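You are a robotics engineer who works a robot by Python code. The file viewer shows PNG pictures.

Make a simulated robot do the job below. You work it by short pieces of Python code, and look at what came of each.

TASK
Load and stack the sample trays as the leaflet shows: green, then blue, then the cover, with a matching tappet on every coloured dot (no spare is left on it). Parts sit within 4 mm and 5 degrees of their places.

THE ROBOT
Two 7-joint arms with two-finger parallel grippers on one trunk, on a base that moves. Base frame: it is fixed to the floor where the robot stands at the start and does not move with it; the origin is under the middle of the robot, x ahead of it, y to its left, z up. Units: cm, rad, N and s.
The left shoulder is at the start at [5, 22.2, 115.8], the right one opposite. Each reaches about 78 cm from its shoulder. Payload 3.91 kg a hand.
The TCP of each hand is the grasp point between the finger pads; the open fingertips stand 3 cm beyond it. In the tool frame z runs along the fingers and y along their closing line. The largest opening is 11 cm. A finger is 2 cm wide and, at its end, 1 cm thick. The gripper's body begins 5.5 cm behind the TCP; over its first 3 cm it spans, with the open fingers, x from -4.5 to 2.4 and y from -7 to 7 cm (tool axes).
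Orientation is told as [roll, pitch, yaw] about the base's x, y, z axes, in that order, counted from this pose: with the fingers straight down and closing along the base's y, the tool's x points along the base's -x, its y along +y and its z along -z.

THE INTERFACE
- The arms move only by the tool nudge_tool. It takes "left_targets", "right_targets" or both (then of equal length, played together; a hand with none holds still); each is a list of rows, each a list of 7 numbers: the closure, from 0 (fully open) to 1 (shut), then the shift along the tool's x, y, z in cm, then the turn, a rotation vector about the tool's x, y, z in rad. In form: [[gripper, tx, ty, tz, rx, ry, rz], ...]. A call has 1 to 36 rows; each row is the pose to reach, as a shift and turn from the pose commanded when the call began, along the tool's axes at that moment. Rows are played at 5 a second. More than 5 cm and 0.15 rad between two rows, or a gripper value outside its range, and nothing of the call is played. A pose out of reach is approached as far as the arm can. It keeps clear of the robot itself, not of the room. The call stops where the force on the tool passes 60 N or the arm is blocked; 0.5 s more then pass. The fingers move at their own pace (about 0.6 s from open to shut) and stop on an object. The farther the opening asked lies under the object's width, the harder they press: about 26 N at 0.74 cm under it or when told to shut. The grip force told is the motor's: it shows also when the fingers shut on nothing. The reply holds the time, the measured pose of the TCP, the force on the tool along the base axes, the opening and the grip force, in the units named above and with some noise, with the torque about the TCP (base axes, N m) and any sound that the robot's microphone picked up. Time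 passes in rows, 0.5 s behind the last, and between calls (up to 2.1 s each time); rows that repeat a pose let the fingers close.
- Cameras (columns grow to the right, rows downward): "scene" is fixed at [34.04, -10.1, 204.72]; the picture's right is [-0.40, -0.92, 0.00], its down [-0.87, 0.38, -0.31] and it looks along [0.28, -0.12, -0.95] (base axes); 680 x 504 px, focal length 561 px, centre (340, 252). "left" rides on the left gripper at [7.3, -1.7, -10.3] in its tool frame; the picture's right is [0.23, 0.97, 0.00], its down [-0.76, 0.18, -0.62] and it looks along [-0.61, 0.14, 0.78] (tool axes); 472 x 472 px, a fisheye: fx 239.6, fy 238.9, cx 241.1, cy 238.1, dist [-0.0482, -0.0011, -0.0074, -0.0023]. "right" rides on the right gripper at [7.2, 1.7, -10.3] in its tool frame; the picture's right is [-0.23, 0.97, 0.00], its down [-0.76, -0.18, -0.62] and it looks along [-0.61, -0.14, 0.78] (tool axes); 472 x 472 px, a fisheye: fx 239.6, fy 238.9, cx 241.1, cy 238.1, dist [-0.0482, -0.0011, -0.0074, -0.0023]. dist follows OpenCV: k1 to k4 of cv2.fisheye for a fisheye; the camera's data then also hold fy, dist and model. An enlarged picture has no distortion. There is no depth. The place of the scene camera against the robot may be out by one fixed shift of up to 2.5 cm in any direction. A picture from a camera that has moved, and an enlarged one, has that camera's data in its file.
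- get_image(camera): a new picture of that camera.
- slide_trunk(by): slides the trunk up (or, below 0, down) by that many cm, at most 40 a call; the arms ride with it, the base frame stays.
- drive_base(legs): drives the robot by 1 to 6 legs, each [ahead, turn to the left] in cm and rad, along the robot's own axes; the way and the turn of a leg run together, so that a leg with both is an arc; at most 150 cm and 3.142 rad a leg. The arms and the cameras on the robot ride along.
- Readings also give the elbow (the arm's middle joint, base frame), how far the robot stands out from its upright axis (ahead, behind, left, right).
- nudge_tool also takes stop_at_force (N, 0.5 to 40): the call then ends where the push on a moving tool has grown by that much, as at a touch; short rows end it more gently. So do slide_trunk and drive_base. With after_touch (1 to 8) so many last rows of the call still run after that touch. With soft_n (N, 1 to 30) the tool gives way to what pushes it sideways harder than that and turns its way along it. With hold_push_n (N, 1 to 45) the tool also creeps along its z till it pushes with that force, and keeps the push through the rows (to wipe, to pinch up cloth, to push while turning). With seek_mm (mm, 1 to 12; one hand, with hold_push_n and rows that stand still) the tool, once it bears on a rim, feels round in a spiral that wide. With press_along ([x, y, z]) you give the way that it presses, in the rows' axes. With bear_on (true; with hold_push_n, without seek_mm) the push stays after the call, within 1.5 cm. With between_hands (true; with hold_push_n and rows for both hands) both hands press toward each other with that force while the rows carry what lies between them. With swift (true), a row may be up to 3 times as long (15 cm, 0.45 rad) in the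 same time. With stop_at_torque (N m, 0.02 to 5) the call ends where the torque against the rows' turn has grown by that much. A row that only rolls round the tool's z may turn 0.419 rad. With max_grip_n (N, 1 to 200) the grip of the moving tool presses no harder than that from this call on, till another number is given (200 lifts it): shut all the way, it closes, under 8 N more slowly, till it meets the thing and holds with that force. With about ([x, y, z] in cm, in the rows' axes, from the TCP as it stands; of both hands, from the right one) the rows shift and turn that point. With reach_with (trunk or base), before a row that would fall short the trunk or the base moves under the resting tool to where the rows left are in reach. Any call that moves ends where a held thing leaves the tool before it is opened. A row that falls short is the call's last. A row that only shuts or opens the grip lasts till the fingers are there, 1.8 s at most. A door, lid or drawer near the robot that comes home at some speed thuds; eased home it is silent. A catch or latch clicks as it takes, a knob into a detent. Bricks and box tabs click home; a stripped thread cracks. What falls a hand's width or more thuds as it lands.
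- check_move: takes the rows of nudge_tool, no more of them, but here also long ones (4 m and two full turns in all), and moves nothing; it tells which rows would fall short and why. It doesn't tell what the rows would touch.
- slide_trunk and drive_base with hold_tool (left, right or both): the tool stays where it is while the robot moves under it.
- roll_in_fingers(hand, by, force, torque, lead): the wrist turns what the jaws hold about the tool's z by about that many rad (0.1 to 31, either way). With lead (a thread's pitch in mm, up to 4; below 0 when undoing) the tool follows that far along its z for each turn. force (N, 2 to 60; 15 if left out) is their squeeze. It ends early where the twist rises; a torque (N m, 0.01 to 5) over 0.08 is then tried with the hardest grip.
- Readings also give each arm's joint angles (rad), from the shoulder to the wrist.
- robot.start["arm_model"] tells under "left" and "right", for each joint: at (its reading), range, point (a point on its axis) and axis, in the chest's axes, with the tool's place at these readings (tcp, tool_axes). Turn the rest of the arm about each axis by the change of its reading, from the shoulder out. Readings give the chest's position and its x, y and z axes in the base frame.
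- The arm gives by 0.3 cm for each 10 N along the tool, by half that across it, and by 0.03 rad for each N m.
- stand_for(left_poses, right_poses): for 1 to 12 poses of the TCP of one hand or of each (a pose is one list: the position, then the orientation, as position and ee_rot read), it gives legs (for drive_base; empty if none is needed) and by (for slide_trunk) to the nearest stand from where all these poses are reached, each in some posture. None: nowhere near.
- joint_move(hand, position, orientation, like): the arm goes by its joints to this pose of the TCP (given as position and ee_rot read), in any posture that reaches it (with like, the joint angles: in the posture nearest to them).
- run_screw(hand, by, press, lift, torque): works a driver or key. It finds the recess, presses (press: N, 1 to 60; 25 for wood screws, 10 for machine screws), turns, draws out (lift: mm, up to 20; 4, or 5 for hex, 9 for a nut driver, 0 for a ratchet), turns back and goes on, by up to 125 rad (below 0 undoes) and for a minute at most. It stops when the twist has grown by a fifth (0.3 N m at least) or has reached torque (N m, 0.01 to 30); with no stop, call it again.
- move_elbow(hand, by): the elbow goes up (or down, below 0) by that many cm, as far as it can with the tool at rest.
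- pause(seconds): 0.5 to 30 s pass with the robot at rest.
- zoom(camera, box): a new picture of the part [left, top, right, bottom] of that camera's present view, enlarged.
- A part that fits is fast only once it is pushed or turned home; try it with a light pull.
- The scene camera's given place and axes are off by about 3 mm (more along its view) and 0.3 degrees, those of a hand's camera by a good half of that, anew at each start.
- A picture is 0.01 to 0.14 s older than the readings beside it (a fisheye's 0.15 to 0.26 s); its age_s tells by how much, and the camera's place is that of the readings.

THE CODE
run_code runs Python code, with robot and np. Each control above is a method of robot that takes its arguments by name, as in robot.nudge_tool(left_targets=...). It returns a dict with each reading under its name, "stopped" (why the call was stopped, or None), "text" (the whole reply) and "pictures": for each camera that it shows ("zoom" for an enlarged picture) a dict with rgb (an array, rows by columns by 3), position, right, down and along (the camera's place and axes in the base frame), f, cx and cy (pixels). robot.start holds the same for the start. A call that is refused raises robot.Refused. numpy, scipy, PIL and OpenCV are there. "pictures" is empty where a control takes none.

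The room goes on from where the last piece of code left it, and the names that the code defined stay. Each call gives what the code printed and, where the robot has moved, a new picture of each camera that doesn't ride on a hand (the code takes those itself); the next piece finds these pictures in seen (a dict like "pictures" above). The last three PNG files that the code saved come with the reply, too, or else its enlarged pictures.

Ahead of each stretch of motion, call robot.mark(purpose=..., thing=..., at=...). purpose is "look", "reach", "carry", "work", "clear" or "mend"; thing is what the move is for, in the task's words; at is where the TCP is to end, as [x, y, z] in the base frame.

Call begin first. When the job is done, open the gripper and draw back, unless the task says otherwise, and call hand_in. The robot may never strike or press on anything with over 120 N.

Request:
begin()

```text
The code runs in /workdir/runs/start0.
time: 0.0
left_position: [34.2, 0.04, 117.86]
left_ee_rot: [-0.001, 0.0, 0.002]
left_force: [-0.1, 0.0, 0.0]
left_ft_torque: [-0.02, -0.01, -0.01]
left_opening: 10.98
left_finger_force: 0.0
left_joint angles: [2.108, 0.258, -1.47, 1.669, -1.023, 1.738, -1.655]
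left_elbow: [29.88, 27.91, 130.95]
right_position: [27.43, -29.51, 123.32]
right_ee_rot: [0.002, -0.001, 0.003]
right_force: [0.0, -0.1, 0.6]
right_ft_torque: [-0.03, 0.01, 0.0]
right_opening: 11.02
right_finger_force: 0.1
right_joint angles: [0.098, 2.203, 0.546, 1.977, -0.709, 1.801, -2.477]
right_elbow: [4.76, -45.94, 134.42]
trunk travel left (down, up): [-40.0, 8.2]
robot x, y, heading: [0.1, 0.26, 0.005]
stands out: [38.7, 29.3, 33.4, 53.1]
chest position: [-0.06, -0.01, 115.81]
chest axes: [[1.0, 0.0, 0.0], [0.0, 1.0, 0.0], [0.0, 0.0, 1.0]]
at 0 s; pictures: scene
```

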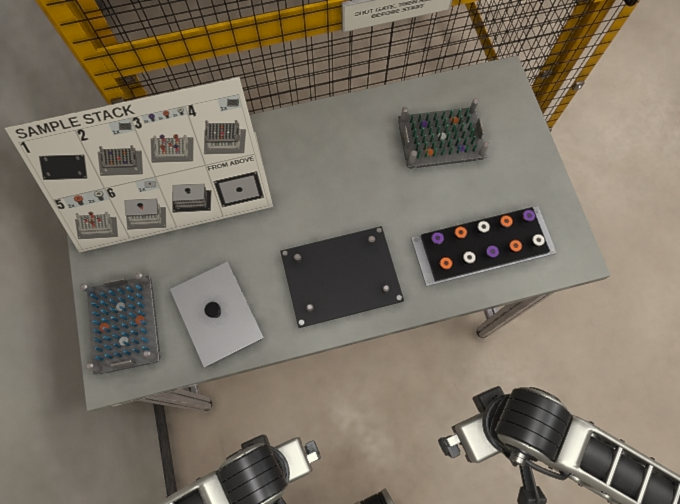

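```python
from PIL import Image
import cv2
print(robot.start.keys())
print({k:(v if k!='rgb' else v.shape) for k,v in robot.start['pictures']['scene'].items()})
def zs(box,name,cam='scene'):
    r=robot.zoom(camera=cam,box=box)
    p=r['pictures']['zoom']
    Image.fromarray(p['rgb']).save(name)
    print(name,{k:(v if k!='rgb' else v.shape) for k,v in p.items()})
    return p
z1=zs([0,70,280,260],'leaf.png')
z2=zs([10,100,145,200],'leafA.png')
z3=zs([135,80,270,180],'leafB.png')
```

```text
dict_keys(['stopped', 'text', 'time', 'left_position', 'left_ee_rot', 'left_force', 'left_ft_torque', 'left_opening', 'left_finger_force', 'left_joint angles', 'left_elbow', 'right_position', 'right_ee_rot', 'right_force', 'right_ft_torque', 'right_opening', 'right_finger_force', 'right_joint angles', 'right_elbow', 'trunk travel left (down, up)', 'robot x, y, heading', 'stands out', 'chest position', 'chest axes', 'pictures', 'arm_model'])
{'position': array([ 34.04, -10.1 , 204.72]), 'right': array([-0.3991, -0.9169,  0.    ]), 'down': array([-0.8716,  0.3794, -0.3105]), 'along': array([ 0.2847, -0.1239, -0.9506]), 'f': 561.1, 'cx': 340.0, 'cy': 252.0, 'age_s': 0.12, 'rgb': (504, 680, 3)}
leaf.png {'position': array([ 34.04, -10.1 , 204.72]), 'right': array([-0.3991, -0.9169,  0.    ]), 'down': array([-0.8716,  0.3794, -0.3105]), 'along': array([ 0.2847, -0.1239, -0.9506]), 'f': 1362.6, 'cx': 825.7, 'cy': 463.3, 'age_s': 0.12, 'rgb': (504, 680, 3)}
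leafA.png {'position': array([ 34.04, -10.1 , 204.72]), 'right': array([-0.3991, -0.9169,  0.    ]), 'down': array([-0.8716,  0.3794, -0.3105]), 'along': array([ 0.2847, -0.1239, -0.9506]), 'f': 2826.1, 'cx': 1662.2, 'cy': 765.8, 'age_s': 0.12, 'rgb': (504, 680, 3)}
leafB.png {'position': array([ 34.04, -10.1 , 204.72]), 'right': array([-0.3991, -0.9169,  0.    ]), 'down': array([-0.8716,  0.3794, -0.3105]), 'along': array([ 0.2847, -0.1239, -0.9506]), 'f': 2826.1, 'cx': 1032.6, 'cy': 866.5, 'age_s': 0.12, 'rgb': (504, 680, 3)}
at 0 s; pictures: leaf.png, leafA.png, leafB.png
```

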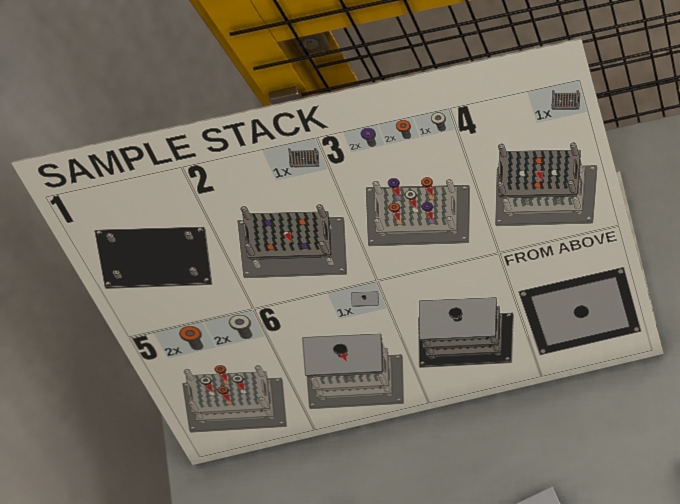

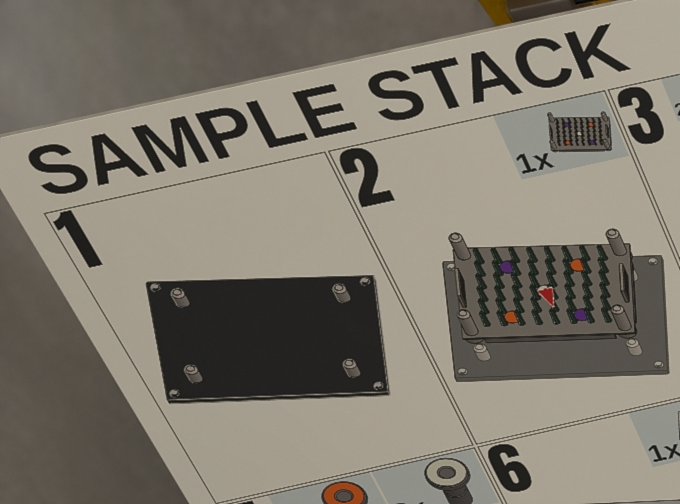

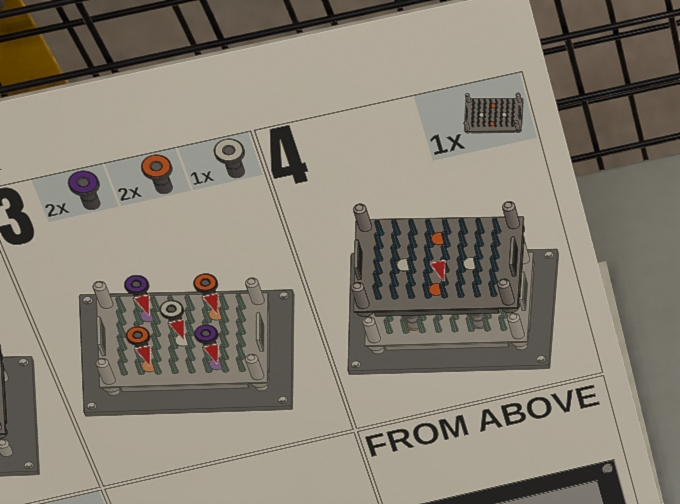

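```python
z1=zs([50,170,180,255],'leafC.png')
z2=zs([155,145,275,230],'leafD.png')
z3=zs([85,125,200,190],'leafE.png')
```

```text
leafC.png {'position': array([ 34.04, -10.1 , 204.72]), 'right': array([-0.3991, -0.9169,  0.    ]), 'down': array([-0.8716,  0.3794, -0.3105]), 'along': array([ 0.2847, -0.1239, -0.9506]), 'f': 2934.8, 'cx': 1516.9, 'cy': 458.6, 'age_s': 0.12, 'rgb': (504, 680, 3)}
leafD.png {'position': array([ 34.04, -10.1 , 204.72]), 'right': array([-0.3991, -0.9169,  0.    ]), 'down': array([-0.8716,  0.3794, -0.3105]), 'along': array([ 0.2847, -0.1239, -0.9506]), 'f': 3179.4, 'cx': 1048.3, 'cy': 617.5, 'age_s': 0.12, 'rgb': (504, 680, 3)}
leafE.png {'position': array([ 34.04, -10.1 , 204.72]), 'right': array([-0.3991, -0.9169,  0.    ]), 'down': array([-0.8716,  0.3794, -0.3105]), 'along': array([ 0.2847, -0.1239, -0.9506]), 'f': 3317.6, 'cx': 1507.8, 'cy': 810.8, 'age_s': 0.12, 'rgb': (504, 680, 3)}
at 0 s; pictures: leafC.png, leafD.png, leafE.png
```

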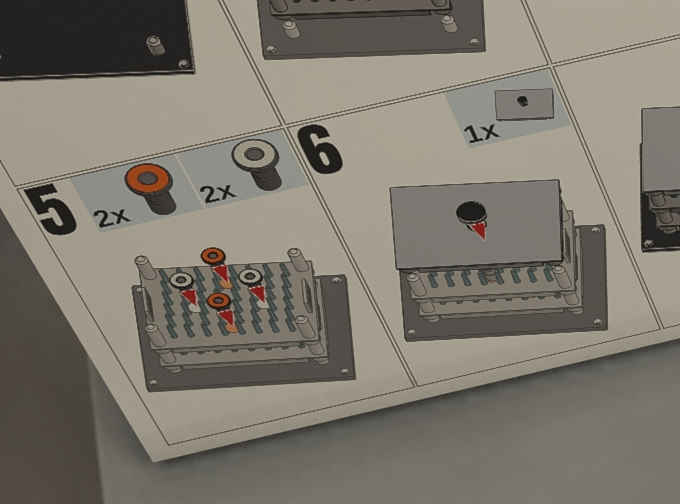

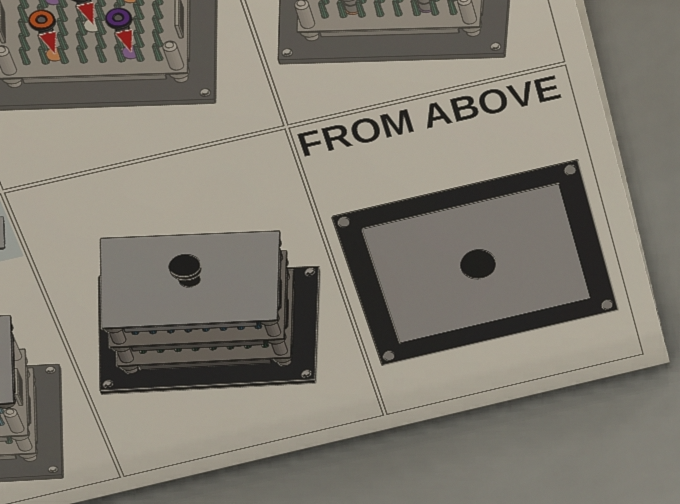

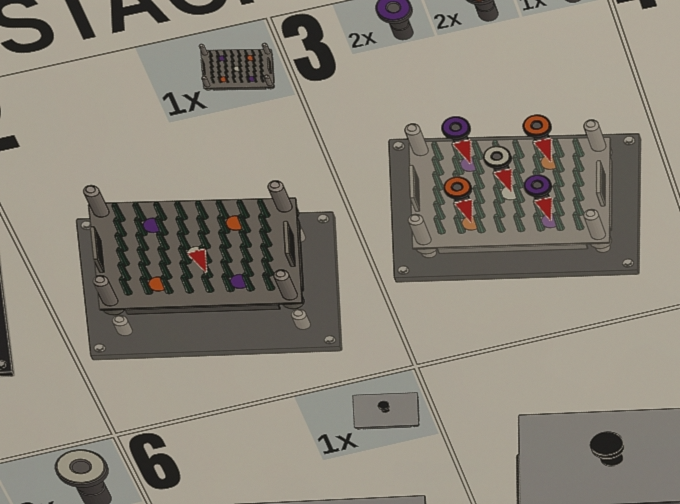

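```python
zg=zs([385,90,498,174],'green.png')
zb=zs([50,268,200,380],'blue.png')
zt=zs([405,190,565,300],'tap.png')
```

```text
green.png {'position': array([ 34.04, -10.1 , 204.72]), 'right': array([-0.3991, -0.9169,  0.    ]), 'down': array([-0.8716,  0.3794, -0.3105]), 'along': array([ 0.2847, -0.1239, -0.9506]), 'f': 3366.4, 'cx': -269.0, 'cy': 972.0, 'age_s': 0.12, 'rgb': (504, 680, 3)}
blue.png {'position': array([ 34.04, -10.1 , 204.72]), 'right': array([-0.3991, -0.9169,  0.    ]), 'down': array([-0.8716,  0.3794, -0.3105]), 'along': array([ 0.2847, -0.1239, -0.9506]), 'f': 2524.8, 'cx': 1307.5, 'cy': -72.0, 'age_s': 0.12, 'rgb': (504, 680, 3)}
tap.png {'position': array([ 34.04, -10.1 , 204.72]), 'right': array([-0.3991, -0.9169,  0.    ]), 'down': array([-0.8716,  0.3794, -0.3105]), 'along': array([ 0.2847, -0.1239, -0.9506]), 'f': 2384.6, 'cx': -276.2, 'cy': 281.8, 'age_s': 0.12, 'rgb': (504, 680, 3)}
at 0 s; pictures: green.png, blue.png, tap.png
```

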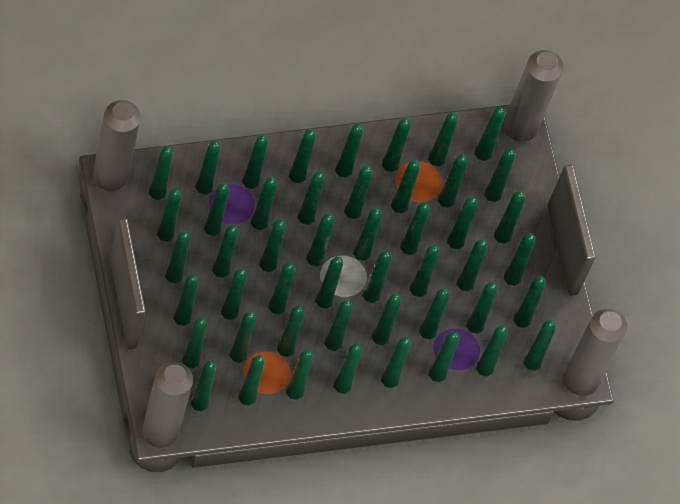

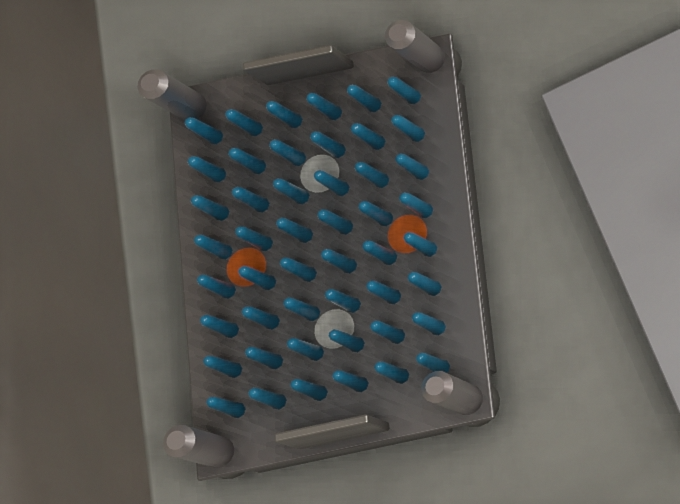

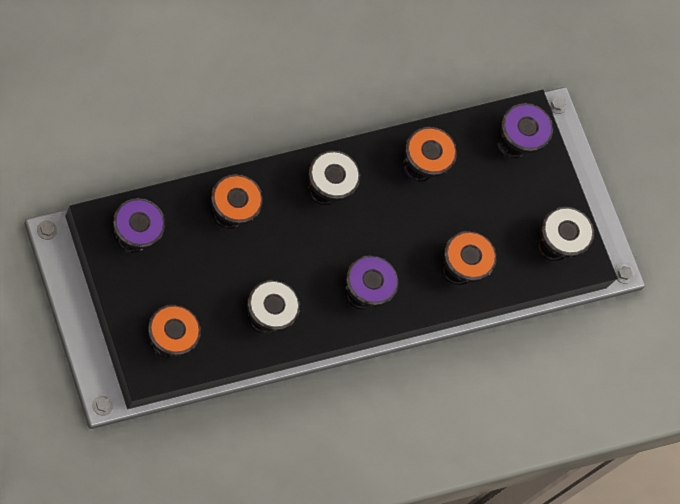

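```python
zp=zs([268,220,418,332],'base.png')
zc=zs([145,255,295,372],'cover.png')
print(robot.start['arm_model'])
```

```text
base.png {'position': array([ 34.04, -10.1 , 204.72]), 'right': array([-0.3991, -0.9169,  0.    ]), 'down': array([-0.8716,  0.3794, -0.3105]), 'along': array([ 0.2847, -0.1239, -0.9506]), 'f': 2524.8, 'cx': 326.5, 'cy': 144.0, 'age_s': 0.12, 'rgb': (504, 680, 3)}
cover.png {'position': array([ 34.04, -10.1 , 204.72]), 'right': array([-0.3991, -0.9169,  0.    ]), 'down': array([-0.8716,  0.3794, -0.3105]), 'along': array([ 0.2847, -0.1239, -0.9506]), 'f': 2416.9, 'cx': 856.9, 'cy': -12.9, 'age_s': 0.12, 'rgb': (504, 680, 3)}
{'left': {'at': [2.10818, 0.25883, -1.46922, 1.66906, -1.02294, 1.73852, -1.65492], 'range': [[-1.15192, 2.96706], [-0.40143, 2.56563], [-2.56563, 2.56563], [0.03491, 2.51327], [-2.86234, 2.86234], [-2.00713, 2.00713], [-3.00197, 3.00197]], 'point': [[5.0, 15.78, 0.0], [5.0, 22.22, 0.0], [12.41, 24.51, 4.42], [30.05, 27.92, 15.16], [32.51, 19.19, 17.74], [34.16, -0.05, 21.03], [34.17, -0.05, 15.53]], 'axis': [[0.0, -1.0, 0.0], [-0.512, 0.0, 0.859], [-0.8304, -0.256, -0.4949], [0.5316, -0.0981, -0.8413], [-0.0845, 0.9822, -0.1679], [0.9963, 0.0858, 0.0005], [-0.0006, 0.001, 1.0]], 'slides': [False, False, False, False, False, False, False], 'tcp': [34.18, -0.06, 2.03], 'tool_axes': [[-1.0, -0.0018, -0.0006], [-0.0018, 1.0, -0.001], [0.0006, -0.001, -1.0]]}, 'right': {'at': [0.09861, 2.20278, 0.54629, 1.97746, -0.70895, 1.80031, -2.47715], 'range': [[-1.15192, 2.96706], [-0.40143, 2.56563], [-2.56563, 2.56563], [0.03491, 2.51327], [-2.86234, 2.86234], [-2.00713, 2.00713], [-3.00197, 3.00197]], 'point': [[5.0, -15.78, 0.0], [5.0, -22.22, 0.0], [4.48, -29.43, 5.25], [4.89, -45.62, 18.5], [12.48, -41.32, 22.07], [27.49, -29.55, 26.53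], [27.48, -29.55, 21.03]], 'axis': [[0.0, -1.0, 0.0], [-0.9951, 0.0, -0.0984], [-0.0581, -0.8069, 0.5879], [-0.5848, 0.5048, 0.635], [0.7661, 0.601, 0.2278], [-0.6175, 0.7866, 0.0015], [-0.0007, 0.0014, -1.0]], 'slides': [False, False, False, False, False, False, False], 'tcp': [27.47, -29.53, 7.54], 'tool_axes': [[-1.0, -0.0011, 0.0007], [-0.0011, 1.0, 0.0014], [-0.0007, 0.0014, -1.0]]}}
at 0 s; pictures: base.png, cover.png
```

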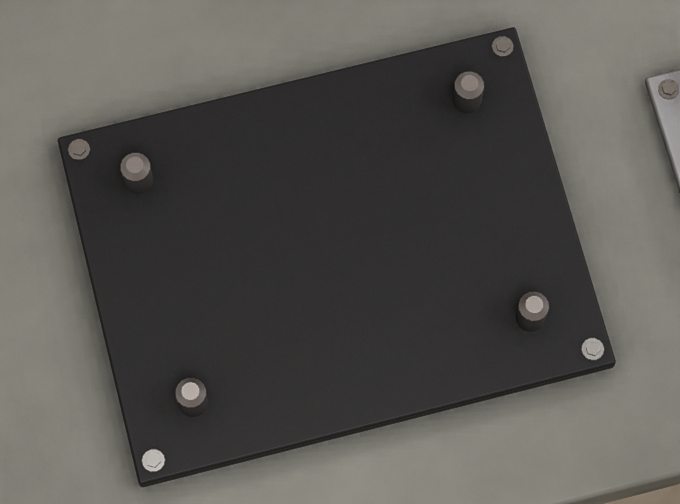

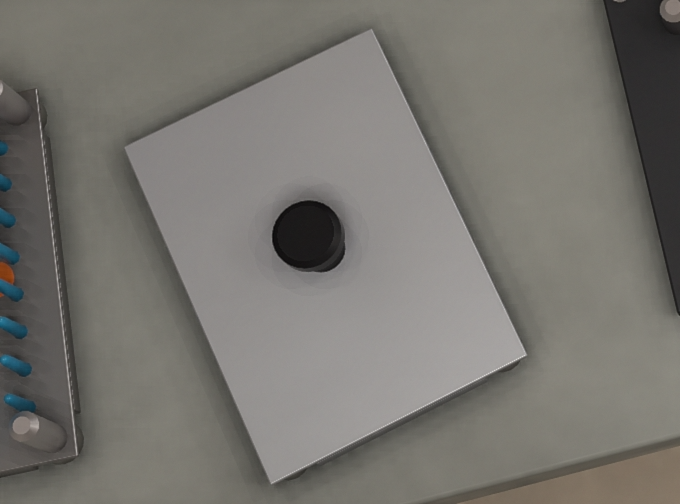

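```python
def gi(cam,name=None):
    r=robot.get_image(camera=cam)
    p=r['pictures'][cam]
    if name: Image.fromarray(p['rgb']).save(name)
    return p
L0=gi('left','L0.png'); R0=gi('right','R0.png')
for p in (L0,R0): print({k:(v if k!='rgb' else v.shape) for k,v in p.items()})
S0=robot.start['pictures']['scene']
```

```text
{'position': array([ 26.91,  -1.85, 128.08]), 'right': array([-0.2291,  0.9734, -0.    ]), 'down': array([0.7622, 0.1794, 0.622 ]), 'along': array([ 0.6055,  0.1425, -0.7831]), 'f': 239.6, 'cx': 241.1, 'cy': 238.1, 'fy': 238.9, 'dist': array([-0.0482, -0.0011, -0.0074, -0.0023]), 'model': 'fisheye', 'age_s': 0.178, 'rgb': (472, 472, 3)}
{'position': array([ 20.28, -27.96, 133.52]), 'right': array([2.257e-01, 9.742e-01, 7.000e-04]), 'down': array([ 0.7633, -0.1773,  0.6211]), 'along': array([ 0.6052, -0.1397, -0.7837]), 'f': 239.6, 'cx': 241.1, 'cy': 238.1, 'fy': 238.9, 'dist': array([-0.0482, -0.0011, -0.0074, -0.0023]), 'model': 'fisheye', 'age_s': 0.22, 'rgb': (472, 472, 3)}
at 0 s; pictures: L0.png, R0.png
```

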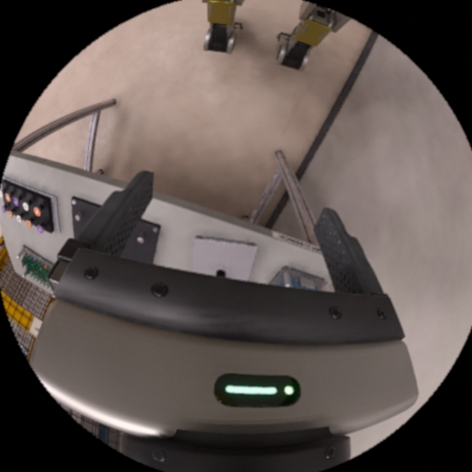

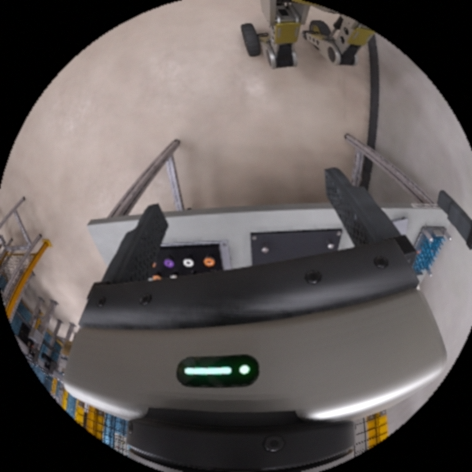

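```python
zR1=zs([235,205,365,290],'zR1.png','right')
zL1=zs([0,160,170,290],'zL1.png','left')
zR2=zs([140,220,250,300],'zR2.png','right')
```

```text
zR1.png {'position': array([ 20.28, -27.96, 133.52]), 'right': array([2.257e-01, 9.742e-01, 7.000e-04]), 'down': array([ 0.7633, -0.1773,  0.6211]), 'along': array([ 0.6052, -0.1397, -0.7837]), 'f': 764.8, 'cx': 19.9, 'cy': 200.6, 'age_s': 0.22, 'rgb': (472, 472, 3)}
zL1.png {'position': array([ 26.91,  -1.85, 128.08]), 'right': array([-0.2291,  0.9734, -0.    ]), 'down': array([0.7622, 0.1794, 0.622 ]), 'along': array([ 0.6055,  0.1425, -0.7831]), 'f': 110.0, 'cx': 235.8, 'cy': 235.8, 'age_s': 0.178, 'rgb': (472, 472, 3)}
zR2.png {'position': array([ 20.28, -27.96, 133.52]), 'right': array([2.257e-01, 9.742e-01, 7.000e-04]), 'down': array([ 0.7633, -0.1773,  0.6211]), 'along': array([ 0.6052, -0.1397, -0.7837]), 'f': 935.3, 'cx': 436.4, 'cy': 139.9, 'age_s': 0.22, 'rgb': (472, 472, 3)}
at 0 s; pictures: zR1.png, zL1.png, zR2.png
```

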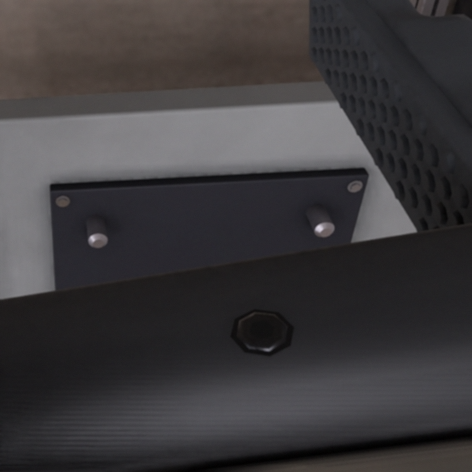

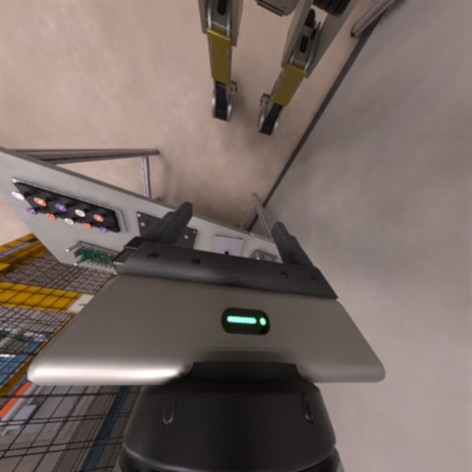

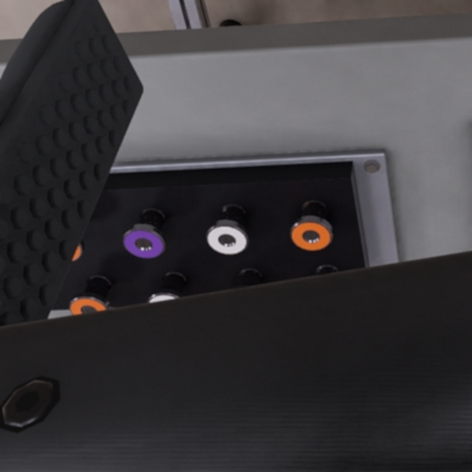

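```python
def ray(p,u,v):
    if p.get('model')=='fisheye':
        K=np.array([[p['f'],0,p['cx']],[0,p['fy'],p['cy']],[0,0,1]])
        xy=cv2.fisheye.undistortPoints(np.array([[[u,v]]],float),K,np.array(p['dist']).reshape(4,1))[0,0]
        x,y=xy
    else:
        x=(u-p['cx'])/p['f']; y=(v-p['cy'])/p.get('fy',p['f'])
    d=p['right']*x+p['down']*y+p['along']
    return np.array(p['position'],float),d/np.linalg.norm(d)
def tri(*obs):
    A=np.zeros((3,3));b=np.zeros(3);rs=[]
    for p,u,v in obs:
        o,d=ray(p,u,v);M=np.eye(3)-np.outer(d,d);A+=M;b+=M@o;rs.append((o,M))
    X=np.linalg.solve(A,b)
    return X,[round(float(np.linalg.norm(M@(X-o))),2) for o,M in rs]
def onz(p,u,v,z):
    o,d=ray(p,u,v);return o+d*(z-o[2])/d[2]
def proj(p,X):
    X=np.array(X,float)-p['position'];c=np.array([X@p['right'],X@p['down'],X@p['along']])
    if p.get('model')=='fisheye':
        K=np.array([[p['f'],0,p['cx']],[0,p['fy'],p['cy']],[0,0,1]])
        return cv2.fisheye.distortPoints((c[:2]/c[2]).reshape(1,1,2),K,np.array(p['dist']).reshape(4,1))[0,0]
    return np.array([c[0]/c[2]*p['f']+p['cx'],c[1]/c[2]*p.get('fy',p['f'])+p['cy']])
np.set_printoptions(precision=2,suppress=True,linewidth=150)
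for n,a,b in [('boltNL',(zp,153,460),(zR1,355,186)),('boltNR',(zp,592,348),(zR1,62,202)),('pinNL',(zp,190,391),(zR1,325,230)),('pinNR',(zp,534,304),(zR1,98,241)),
 ('t_o',(zt,174,329),(zR2,312,236)),('t_w',(zt,273,304),(zR2,227,240)),('t_p',(zt,372,279),(zR2,144,243)),('hb',(zt,102,405),(zR2,372,167))]:
    print(n,*tri(a,b))
zL2=zs([60,185,170,275],'zL2.png','left')
zL3=zs([180,220,340,300],'zL3.png','left')
zR3=zs([395,205,465,295],'zR3.png','right')
```

```text
boltNL [ 57.69 -11.9   90.18] [0.28, 0.28]
boltNR [ 54.24 -32.51  90.51] [0.2, 0.2]
pinNL [ 59.49 -14.59  92.26] [0.25, 0.25]
pinNR [ 56.83 -30.53  92.41] [0.15, 0.15]
t_o [ 56.3  -43.73  93.84] [0.07, 0.07]
t_w [ 55.51 -48.74  93.81] [0.07, 0.07]
t_p [ 54.75 -53.78  93.67] [0.02, 0.02]
hb [ 54.96 -39.85  90.09] [0.13, 0.13]
zL2.png {'position': array([ 26.91,  -1.85, 128.08]), 'right': array([-0.23,  0.97, -0.  ]), 'down': array([0.76, 0.18, 0.62]), 'along': array([ 0.61,  0.14, -0.78]), 'f': 660.7, 'cx': 674.7, 'cy': 267.2, 'age_s': 0.178, 'rgb': (472, 472, 3)}
zL3.png {'position': array([ 26.91,  -1.85, 128.08]), 'right': array([-0.23,  0.97, -0.  ]), 'down': array([0.76, 0.18, 0.62]), 'along': array([ 0.61,  0.14, -0.78]), 'f': 652.1, 'cx': 175.0, 'cy': 169.3, 'age_s': 0.178, 'rgb': (472, 472, 3)}
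zR3.png {'position': array([ 20.28, -27.96, 133.52]), 'right': array([0.23, 0.97, 0.  ]), 'down': array([ 0.76, -0.18,  0.62]), 'along': array([ 0.61, -0.14, -0.78]), 'f': 559.3, 'cx': -431.8, 'cy': 185.2, 'age_s': 0.22, 'rgb': (472, 472, 3)}
at 0 s; pictures: zL2.png, zL3.png, zR3.png
```

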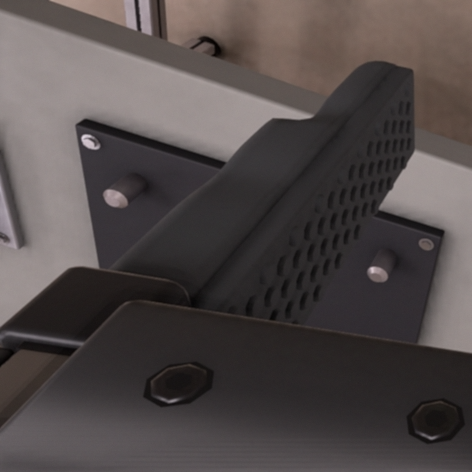

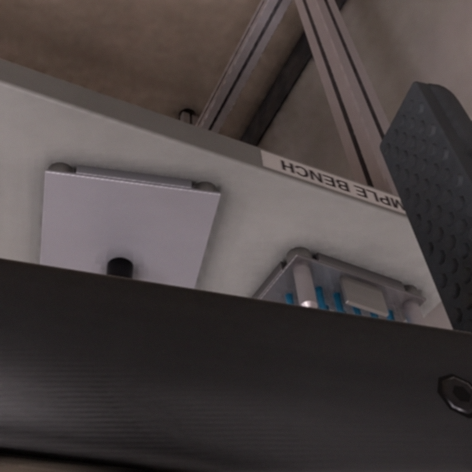

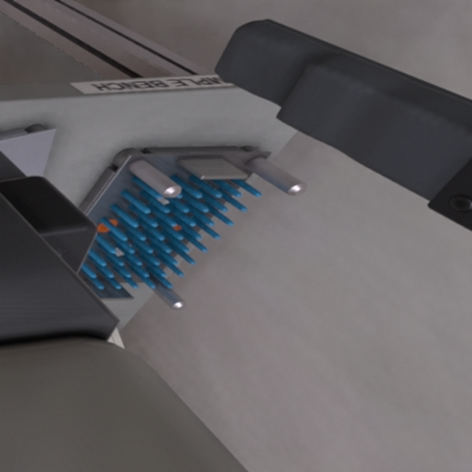

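```python
obs={'boltNL':[(zp,153,460),(zR1,355,186),(zL2,425,244)],'boltNR':[(zp,592,348),(zR1,62,202),(zL2,91,142)],
'pinNL':[(zp,190,391),(zR1,325,230),(zL2,377,274)],'pinNR':[(zp,534,304),(zR1,98,241),(zL2,115,198)]}
for n,o in obs.items():
    X,r=tri(o[1],o[2]); print(n,X,r,'scene at z',onz(*o[0],X[2])-X)
# blue tray posts
for n,a,b in [('b_NR',(zb,437,388),(zR3,172,191)),('b_NL',(zb,178,440),(zR3,297,188)),('b_FL',(zb,150,83),(zR3,178,305))]:
    print(n,*tri(a,b))
print('b_NR L',*tri((zL3,306,306),(zR3,172,191)))
zL4=zs([10,235,70,295],'zL4.png','left')
zL5=zs([0,170,70,245],'zL5.png','left')
```

```text
boltNL [ 57.24 -12.45  91.14] [0.16, 0.16] scene at z [0.11 0.81 0.  ]
boltNR [ 54.03 -32.66  91.05] [0.12, 0.12] scene at z [0.09 0.47 0.  ]
pinNL [ 58.99 -15.06  93.12] [0.13, 0.13] scene at z [0.19 0.72 0.  ]
pinNR [ 56.39 -30.64  93.16] [0.12, 0.12] scene at z [0.27 0.39 0.  ]
b_NR [63.23 18.27 94.31] [0.41, 0.41]
b_NL [65.59 29.29 94.15] [0.38, 0.38]
b_FL [81.62 26.08 94.03] [0.44, 0.44]
b_NR L [62.6  16.86 95.43] [0.2, 0.2]
zL4.png {'position': array([ 26.91,  -1.85, 128.08]), 'right': array([-0.23,  0.97, -0.  ]), 'down': array([0.76, 0.18, 0.62]), 'along': array([ 0.61,  0.14, -0.78]), 'f': 541.4, 'cx': 960.9, 'cy': 123.3, 'age_s': 0.178, 'rgb': (472, 472, 3)}
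zL5.png {'position': array([ 26.91,  -1.85, 128.08]), 'right': array([-0.23,  0.97, -0.  ]), 'down': array([0.76, 0.18, 0.62]), 'along': array([ 0.61,  0.14, -0.78]), 'f': 214.6, 'cx': 460.1, 'cy': 460.1, 'age_s': 0.178, 'rgb': (472, 472, 3)}
at 0 s; pictures: zL4.png, zL5.png
```

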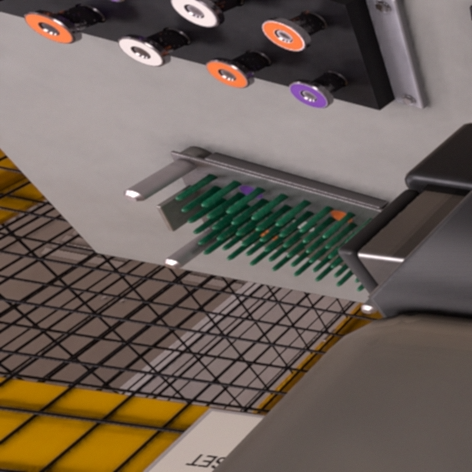

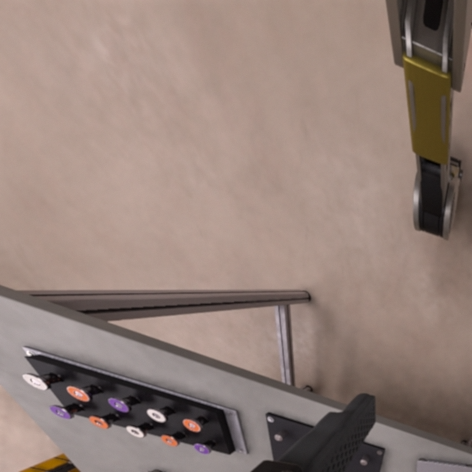

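```python
sh=np.array([-0.15,-0.6,0])
def sc(p,u,v,z): return onz(p,u,v,z)+sh
def quad(p,pts,z,name):
    P=np.array([sc(p,u,v,z) for u,v in pts]) # FL FR NR NL
    e=[np.linalg.norm(P[i]-P[(i+1)%4]) for i in range(4)]
    ax=(P[0]-P[1]+P[3]-P[2]); ay=(P[0]-P[3]+P[1]-P[2])
    print(name,z,'c',P.mean(0),'edges',np.array(e),'ang(R->L)',round(np.degrees(np.arctan2(ax[1],ax[0])),2),'ang(N->F)',round(np.degrees(np.arctan2(ay[1],ay[0])),2))
    return P
Pb=quad(zp,[(135,164),(469,82),(534,304),(190,391)],93.1,'pins');print(Pb)
quad(zp,[(58,138),(516,27),(615,361),(141,484)],90.8,'baseplate')
for z in (95,95.5,96,96.5):
    quad(zg,[(121,110),(546,62),(610,321),(174,376)],z,'green posts')
    quad(zb,[(150,83),(399,35),(437,388),(178,440)],z,'blue posts')
for z in (91,91.5,92):
    quad(zg,[(80,156),(541,103),(611,401),(138,459)],z,'green plate')
    quad(zc,[(125,148),(372,29),(526,354),(272,484)],z,'cover')
print(tri((zg,610,321),(zL4,131,193)),tri((zg,546,62),(zL4,171,262)),tri((zg,174,376),(zL4,367,308)))
for u,v in [(87,410),(608,276),(517,57),(70,255)]: print(sc(S0,u,v,90))
```

```text
pins 93.1 c [ 63.24 -23.77  93.1 ] edges [16.08 11.08 16.12 11.08] ang(R->L) 81.0 ang(N->F) -9.14
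[[ 69.97 -16.71  93.1 ]
 [ 67.46 -32.59  93.1 ]
 [ 56.51 -30.86  93.1 ]
 [ 59.04 -14.93  93.1 ]]
baseplate 90.8 c [ 63.17 -23.79  90.8 ] edges [22.6  17.   22.49 17.12] ang(R->L) 81.06 ang(N->F) -9.08
green posts 95 c [ 84.42 -58.2   95.  ] edges [16.19 11.04 16.21 11.22] ang(R->L) 74.14 ang(N->F) -15.65
blue posts 95 c [71.67 21.61 95.  ] edges [11.14 16.17 11.09 16.16] ang(R->L) 78.02 ang(N->F) -11.28
green posts 95.5 c [ 84.19 -57.98  95.5 ] edges [16.12 10.99 16.13 11.17] ang(R->L) 74.14 ang(N->F) -15.65
blue posts 95.5 c [71.5  21.47 95.5 ] edges [11.09 16.09 11.04 16.08] ang(R->L) 78.02 ang(N->F) -11.28
green posts 96 c [ 83.96 -57.76  96.  ] edges [16.04 10.94 16.06 11.12] ang(R->L) 74.14 ang(N->F) -15.65
blue posts 96 c [71.33 21.32 96.  ] edges [11.03 16.02 10.99 16.01] ang(R->L) 78.02 ang(N->F) -11.28
green posts 96.5 c [ 83.73 -57.55  96.5 ] edges [15.97 10.89 15.98 11.06] ang(R->L) 74.14 ang(N->F) -15.65
blue posts 96.5 c [71.16 21.17 96.5 ] edges [10.98 15.95 10.94 15.94] ang(R->L) 78.02 ang(N->F) -11.28
green plate 91 c [ 84.18 -58.01  91.  ] edges [18.12 12.99 18.05 13.06] ang(R->L) 74.05 ang(N->F) -15.97
cover 91 c [66.02  3.14 91.  ] edges [13.06 18.04 13.01 18.08] ang(R->L) 94.06 ang(N->F) 3.82
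green plate 91.5 c [ 83.96 -57.8   91.5 ] edges [18.04 12.93 17.97 13.01] ang(R->L) 74.05 ang(N->F) -15.97
cover 91.5 c [65.88  3.08 91.5 ] edges [13.01 17.96 12.96 18.  ] ang(R->L) 94.06 ang(N->F) 3.82
green plate 92 c [ 83.74 -57.59  92.  ] edges [17.96 12.87 17.89 12.95] ang(R->L) 74.05 ang(N->F) -15.97
cover 92 c [65.74  3.02 92.  ] edges [12.95 17.88 12.9  17.92] ang(R->L) 94.06 ang(N->F) 3.82
(array([ 76.81, -64.1 ,  94.99]), [0.31, 0.31]) (array([ 87.48, -67.12,  94.92]), [0.31, 0.31]) (array([ 80.05, -45.07, 100.42]), [1.67, 1.67])
[58.12 33.1  90.  ]
[ 40.65 -75.64  90.  ]
[ 96.75 -84.89  90.  ]
[90.76 27.77 90.  ]
at 0 s; pictures: none, as the robot has not moved
```

```python
zR4=zs([220,0,400,130],'zR4.png','right')
zL6=zs([170,0,370,130],'zL6.png','left')
zS=zs([130,330,560,504],'zS.png')
```

```text
zR4.png {'position': array([ 20.28, -27.96, 133.52]), 'right': array([0.23, 0.97, 0.  ]), 'down': array([ 0.76, -0.18,  0.62]), 'along': array([ 0.61, -0.14, -0.78]), 'f': 204.4, 'cx': 33.6, 'cy': 438.1, 'age_s': 0.22, 'rgb': (472, 472, 3)}
zL6.png {'position': array([ 26.91,  -1.85, 128.08]), 'right': array([-0.23,  0.97, -0.  ]), 'down': array([0.76, 0.18, 0.62]), 'along': array([ 0.61,  0.14, -0.78]), 'f': 110.0, 'cx': 235.8, 'cy': 235.8, 'age_s': 0.178, 'rgb': (472, 472, 3)}
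zS.png {'position': array([ 34.04, -10.1 , 204.72]), 'right': array([-0.4 , -0.92,  0.  ]), 'down': array([-0.87,  0.38, -0.31]), 'along': array([ 0.28, -0.12, -0.95]), 'f': 887.3, 'cx': 332.1, 'cy': 105.5, 'age_s': 0.12, 'rgb': (504, 680, 3)}
at 0 s; pictures: zR4.png, zL6.png, zS.png
```

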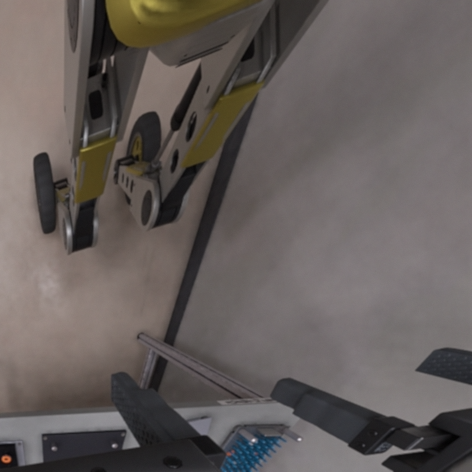

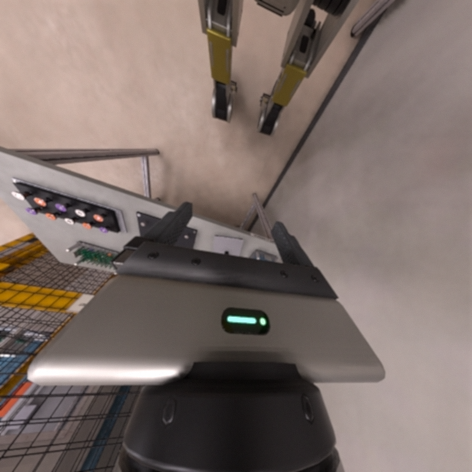

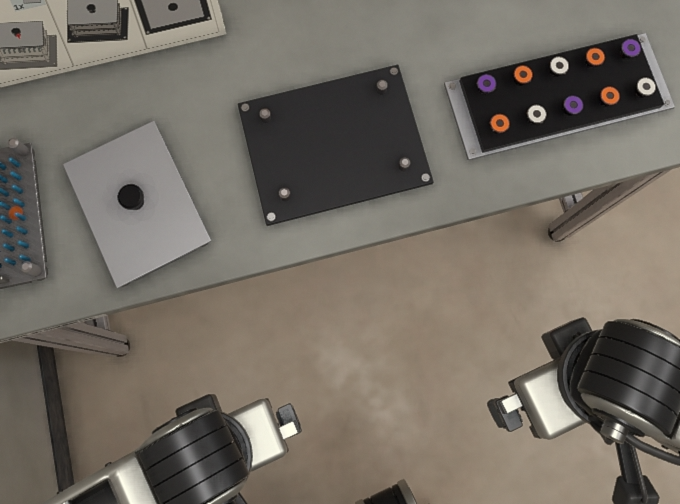

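```python
print('knees',tri((zR4,82,246),(zL6,221,116)),tri((zR4,163,224),(zL6,267,131)))
print('table legs',sc(zS,556,237,0),sc(zS,126,349,0),onz(zR4,140,337,0),onz(zL6,157,151,0),onz(zL6,254,196,0))
def frame(c,ang):
    a=np.radians(ang); return np.array(c[:2]),np.array([np.cos(a),np.sin(a)]),np.array([np.sin(a),-np.cos(a)])
def loc(P,fr):
    c,e1,e2=fr; d=np.array(P)[:2]-c; return np.array([d@e1,d@e2])
fg=frame([83.9,-57.75],74.1)
for n,(u,v) in dict(pFL=(232,204),oFR=(418,181),w=(343,276),oNL=(267,372),pNR=(457,349)).items(): print(n,loc(sc(zg,u,v,91.7),fg))
fb=frame([71.33,21.32],-11.5)
for n,(u,v) in dict(wF=(320,173),oR=(408,233),oL=(246,267),wN=(334,329)).items(): print(n,loc(sc(zb,u,v,91.7),fb))
print('pins base', [loc(sc(zg,u,v,91.7),fg) for u,v in [(158,192),(485,153),(533,363),(201,402)]])
for z in (93.8,94.2,94.6,95):
    print(z,'pins top', [loc(sc(zg,u,v,z),fg) for u,v in [(168,151),(501,111),(550,325),(210,366)]])
    print(z,'tabs',[loc(sc(zg,u,v,z),fg) for u,v in [(124,221),(141,310),(569,166),(591,257)]])
    print(z,'btabs',[loc(sc(zb,u,v,z),fb) for u,v in [(245,67),(332,49),(276,437),(367,419)]])
tp=[(139,221),(237,198),(334,174),(431,150),(528,126),(174,329),(273,304),(372,279),(470,255),(568,230)]
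T=np.array([sc(zt,u,v,94.8) for u,v in tp]);print(T)
print(np.linalg.norm(T[0]-T[4])/4,np.linalg.norm(T[0]-T[5]))
print(tri((zL4,286,35),(zR2,312,236)),tri((zL4,197,10),(zR2,227,240)))
```

```text
knees (array([ 16.49, -11.9 ,  48.52]), [0.14, 0.14]) (array([16.52, 12.63, 46.31]), [0.68, 0.68])
table legs [ 45.15 -72.13   0.  ] [61.21 27.48  0.  ] [62.54 27.76  0.  ] [ 45.38 -72.16   0.  ] [63.98 28.47  0.  ]
pFL [3.62 3.63]
oFR [-3.62  3.67]
w [0.   0.02]
oNL [ 3.59 -3.6 ]
pNR [-3.66 -3.6 ]
wF [ 3.68 -0.01]
oR [0.07 3.64]
oL [ 0.04 -3.66]
wN [-3.59 -0.03]
pins base [array([6.33, 4.52]), array([-6.4 ,  4.53]), array([-6.37, -4.55]), array([ 6.27, -4.51])]
93.8 pins top [array([6.12, 4.98]), array([-6.66,  5.02]), array([-6.61, -4.14]), array([ 6.15, -4.15])]
93.8 tabs [array([8.27, 2.25]), array([ 8.27, -1.52]), array([-8.72,  2.35]), array([-8.72, -1.56])]
93.8 btabs [array([ 8.68, -2.18]), array([8.71, 1.76]), array([-8.26, -2.2 ]), array([-8.31,  1.74])]
94.2 pins top [array([6.21, 4.74]), array([-6.53,  4.78]), array([-6.48, -4.35]), array([ 6.24, -4.35])]
94.2 tabs [array([8.35, 2.02]), array([ 8.36, -1.74]), array([-8.57,  2.12]), array([-8.57, -1.77])]
94.2 btabs [array([ 8.54, -2.03]), array([8.57, 1.9 ]), array([-8.34, -2.05]), array([-8.39,  1.87])]
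94.6 pins top [array([6.3 , 4.51]), array([-6.39,  4.54]), array([-6.34, -4.55]), array([ 6.33, -4.56])]
94.6 tabs [array([8.43, 1.79]), array([ 8.44, -1.95]), array([-8.42,  1.89]), array([-8.43, -1.99])]
94.6 btabs [array([ 8.4 , -1.88]), array([8.43, 2.03]), array([-8.42, -1.9 ]), array([-8.47,  2.  ])]
95 pins top [array([6.39, 4.27]), array([-6.25,  4.3 ]), array([-6.2 , -4.76]), array([ 6.42, -4.76])]
95 tabs [array([8.52, 1.57]), array([ 8.52, -2.17]), array([-8.28,  1.66]), array([-8.28, -2.2 ])]
95 btabs [array([ 8.26, -1.73]), array([8.29, 2.17]), array([-8.5 , -1.75]), array([-8.55,  2.14])]
[[ 61.58 -44.89  94.8 ]
 [ 60.73 -49.84  94.8 ]
 [ 59.94 -54.79  94.8 ]
 [ 59.15 -59.78  94.8 ]
 [ 58.35 -64.8   94.8 ]
 [ 55.96 -43.96  94.8 ]
 [ 55.18 -48.92  94.8 ]
 [ 54.39 -53.91  94.8 ]
 [ 53.57 -58.87  94.8 ]
 [ 52.8  -63.89  94.8 ]]
5.043034907186226 5.69181400938179
(array([ 55.93, -43.61,  94.42]), [0.12, 0.12]) (array([ 55.16, -48.57,  94.37]), [0.11, 0.11])
at 0 s; pictures: none, as the robot has not moved
```

```python
zF1=zs([290,195,410,315],'zF1.png','left')
zF2=zs([55,160,175,280],'zF2.png','left')
zF3=zs([310,155,430,275],'zF3.png','right')
```

```text
zF1.png {'position': array([ 26.91,  -1.85, 128.08]), 'right': array([-0.23,  0.97, -0.  ]), 'down': array([0.76, 0.18, 0.62]), 'along': array([ 0.61,  0.14, -0.78]), 'f': 644.4, 'cx': -134.2, 'cy': 171.8, 'age_s': 0.178, 'rgb': (472, 472, 3)}
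zF2.png {'position': array([ 26.91,  -1.85, 128.08]), 'right': array([-0.23,  0.97, -0.  ]), 'down': array([0.76, 0.18, 0.62]), 'along': array([ 0.61,  0.14, -0.78]), 'f': 568.8, 'cx': 633.9, 'cy': 301.3, 'age_s': 0.178, 'rgb': (472, 472, 3)}
zF3.png {'position': array([ 20.28, -27.96, 133.52]), 'right': array([0.23, 0.97, 0.  ]), 'down': array([ 0.76, -0.18,  0.62]), 'along': array([ 0.61, -0.14, -0.78]), 'f': 548.8, 'cx': -163.9, 'cy': 317.8, 'age_s': 0.22, 'rgb': (472, 472, 3)}
at 0 s; pictures: zF1.png, zF2.png, zF3.png
```

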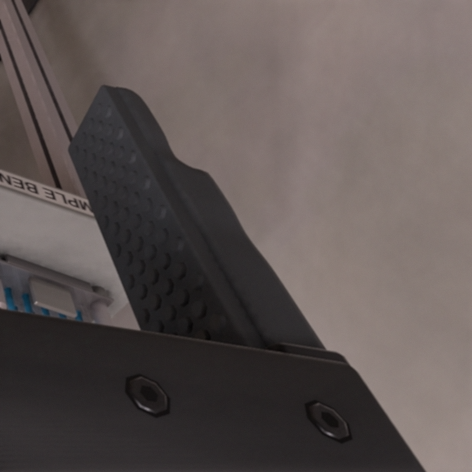

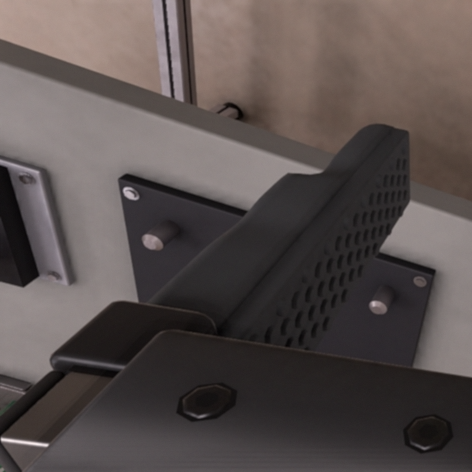

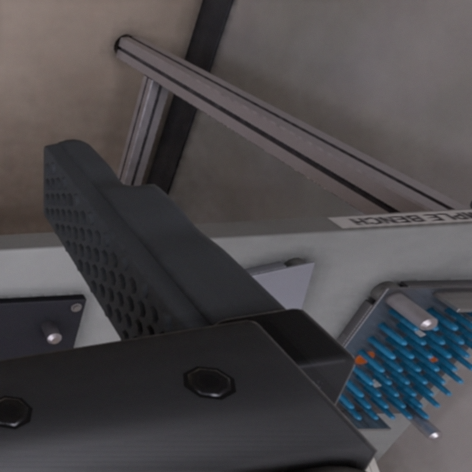

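```python
from scipy.spatial.transform import Rotation as Rot
R0t=np.diag([-1.,1.,-1.])
def Rtool(rpy): return Rot.from_euler('xyz',rpy).as_matrix()@R0t
st=robot.start
def toolpt(p,u,v,hand,axis,val,s=st):
    R=Rtool(s[hand+'_ee_rot']);t=np.array(s[hand+'_position'])
    o,d=ray(p,u,v);o=R.T@(o-t);d=R.T@d
    return o+d*(val-o[axis])/d[axis]
for n,(u,v) in dict(tipnear=(103,85),tipfar=(69,149),padedge=(240,335),padfar=(140,328)).items(): print(n,toolpt(zF1,u,v,'left',1,5.49))
for n,(u,v) in dict(tipnear=(103,85),o1=(135,92),o2=(160,125),o3=(178,158),o4=(207,172),o5=(245,232),o6=(325,347)).items(): print(n,toolpt(zF1,u,v,'left',0,0.95))
for n,(u,v) in dict(tipnear=(408,131),tipfar=(410,200),padedge=(222,338),padfar=(315,350)).items(): print(n,toolpt(zF2,u,v,'left',1,-5.49))
for n,(u,v) in dict(tipnear=(408,131),o1=(372,124),o2=(345,145),o3=(325,172),o4=(290,174),o5=(243,218),o6=(150,300)).items(): print(n,toolpt(zF2,u,v,'left',0,0.95))
print(st['left_position'],st['left_ee_rot'],st['robot x, y, heading'])
```

```text
tipnear [0.8  5.49 3.19]
tipfar [-1.15  5.49  3.18]
padedge [ 0.76  5.49 -4.09]
padfar [-1.25  5.49 -2.44]
tipnear [0.95 5.32 2.89]
o1 [0.95 6.14 2.88]
o2 [0.95 6.26 1.54]
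o3 [0.95 6.19 0.31]
o4 [ 0.95  6.7  -0.  ]
o5 [ 0.95  6.66 -1.76]
o6 [ 0.95  6.73 -4.25]
tipnear [ 1.63 -5.49  1.52]
tipfar [-0.1  -5.49  1.59]
padedge [ 1.94 -5.49 -5.36]
padfar [-0.11 -5.49 -3.45]
tipnear [ 0.95 -5.92  2.93]
o1 [ 0.95 -6.74  2.9 ]
o2 [ 0.95 -6.86  1.62]
o3 [ 0.95 -6.76  0.34]
o4 [ 0.95 -7.28  0.01]
o5 [ 0.95 -7.28 -1.68]
o6 [ 0.95 -7.35 -3.97]
[34.2, 0.04, 117.86] [-0.001, 0.0, 0.002] [0.1, 0.26, 0.005]
at 0 s; pictures: none, as the robot has not moved
```

```python
zA=zs([20,200,55,235],'zA.png','left')
zB=zs([175,250,220,280],'zB.png','right')
zC=zs([272,262,332,302],'zC.png','left')
```

```text
zA.png {'position': array([ 26.91,  -1.85, 128.08]), 'right': array([-0.23,  0.97, -0.  ]), 'down': array([0.76, 0.18, 0.62]), 'along': array([ 0.61,  0.14, -0.78]), 'f': 989.0, 'cx': 1498.2, 'cy': 373.8, 'age_s': 0.178, 'rgb': (472, 472, 3)}
zB.png {'position': array([ 20.28, -27.96, 133.52]), 'right': array([0.23, 0.97, 0.  ]), 'down': array([ 0.76, -0.18,  0.62]), 'along': array([ 0.61, -0.14, -0.78]), 'f': 1760.8, 'cx': 567.2, 'cy': 30.6, 'age_s': 0.22, 'rgb': (472, 472, 3)}
zC.png {'position': array([ 26.91,  -1.85, 128.08]), 'right': array([-0.23,  0.97, -0.  ]), 'down': array([0.76, 0.18, 0.62]), 'along': array([ 0.61,  0.14, -0.78]), 'f': 1663.2, 'cx': -217.3, 'cy': -90.8, 'age_s': 0.178, 'rgb': (472, 472, 3)}
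at 0 s; pictures: zA.png, zB.png, zC.png
```

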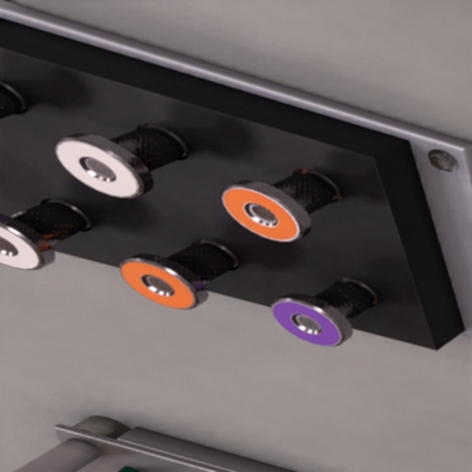

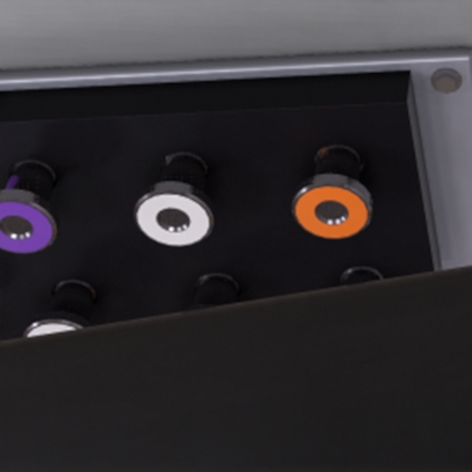

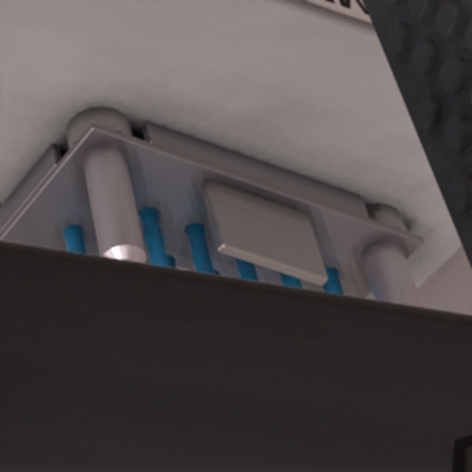

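```python
from scipy.optimize import least_squares
AM=st['arm_model']
def fk(hand,q,full=False):
    m=AM[hand];R=np.eye(3);t=np.zeros(3);pts=[]
    for i in range(7):
        p=np.array(m['point'][i]);a=np.array(m['axis'][i]);a=a/np.linalg.norm(a)
        pts.append(R@p+t)
        Ri=Rot.from_rotvec(a*(q[i]-m['at'][i])).as_matrix()
        t=t+R@(p-Ri@p);R=R@Ri
    P=R@np.array(m['tcp'])+t; Rt=R@np.array(m['tool_axes']).T
    return (P,Rt,np.array(pts)) if full else (P,Rt)
print(fk('left',st['left_joint angles']),Rtool(st['left_ee_rot']))
def rpy(R): return Rot.from_matrix(R@R0t.T).as_euler('xyz')
def Ry(yaw_deg,tilt_deg=0):
    # tilt>0: fingers point forward (away from the camera side)
    return Rot.from_euler('z',yaw_deg,degrees=True).as_matrix()@Rot.from_euler('y',-tilt_deg,degrees=True).as_matrix()@R0t
print(Ry(0,30)[:,2])
def tabs(c,ang,ztip,yaw,tilt):
    a=np.radians(ang);e=np.array([np.cos(a),np.sin(a),0]);R=Ry(yaw,tilt)
    c=np.array([c[0],c[1],ztip])
    return [list(c+s*8.45*e-3*R[:,2])+list(rpy(R)) for s in (1,-1)]
for tilt in (0,15,30):
    g=tabs([83.9,-57.75],74.1,92,-15.9,tilt); b=tabs([63.1,-23.7],81,94,-9,tilt)
    print(tilt,robot.stand_for(left_poses=[g[0],b[0]],right_poses=[g[1],b[1]])['text'])
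```

```text
(array([34.18, -0.08,  2.  ]), array([[-1., -0.,  0.],
       [-0.,  1., -0.],
       [-0., -0., -1.]])) [[-1. -0.  0.]
 [-0.  1. -0.]
 [ 0. -0. -1.]]
[ 0.5   0.   -0.87]
0 legs: None
by: None
15 legs: None
by: None
30 legs: [[0.0, -1.107], [50.31, 0.0], [0.0, 1.107]]
by: 0.0
at 0 s; pictures: scene
```

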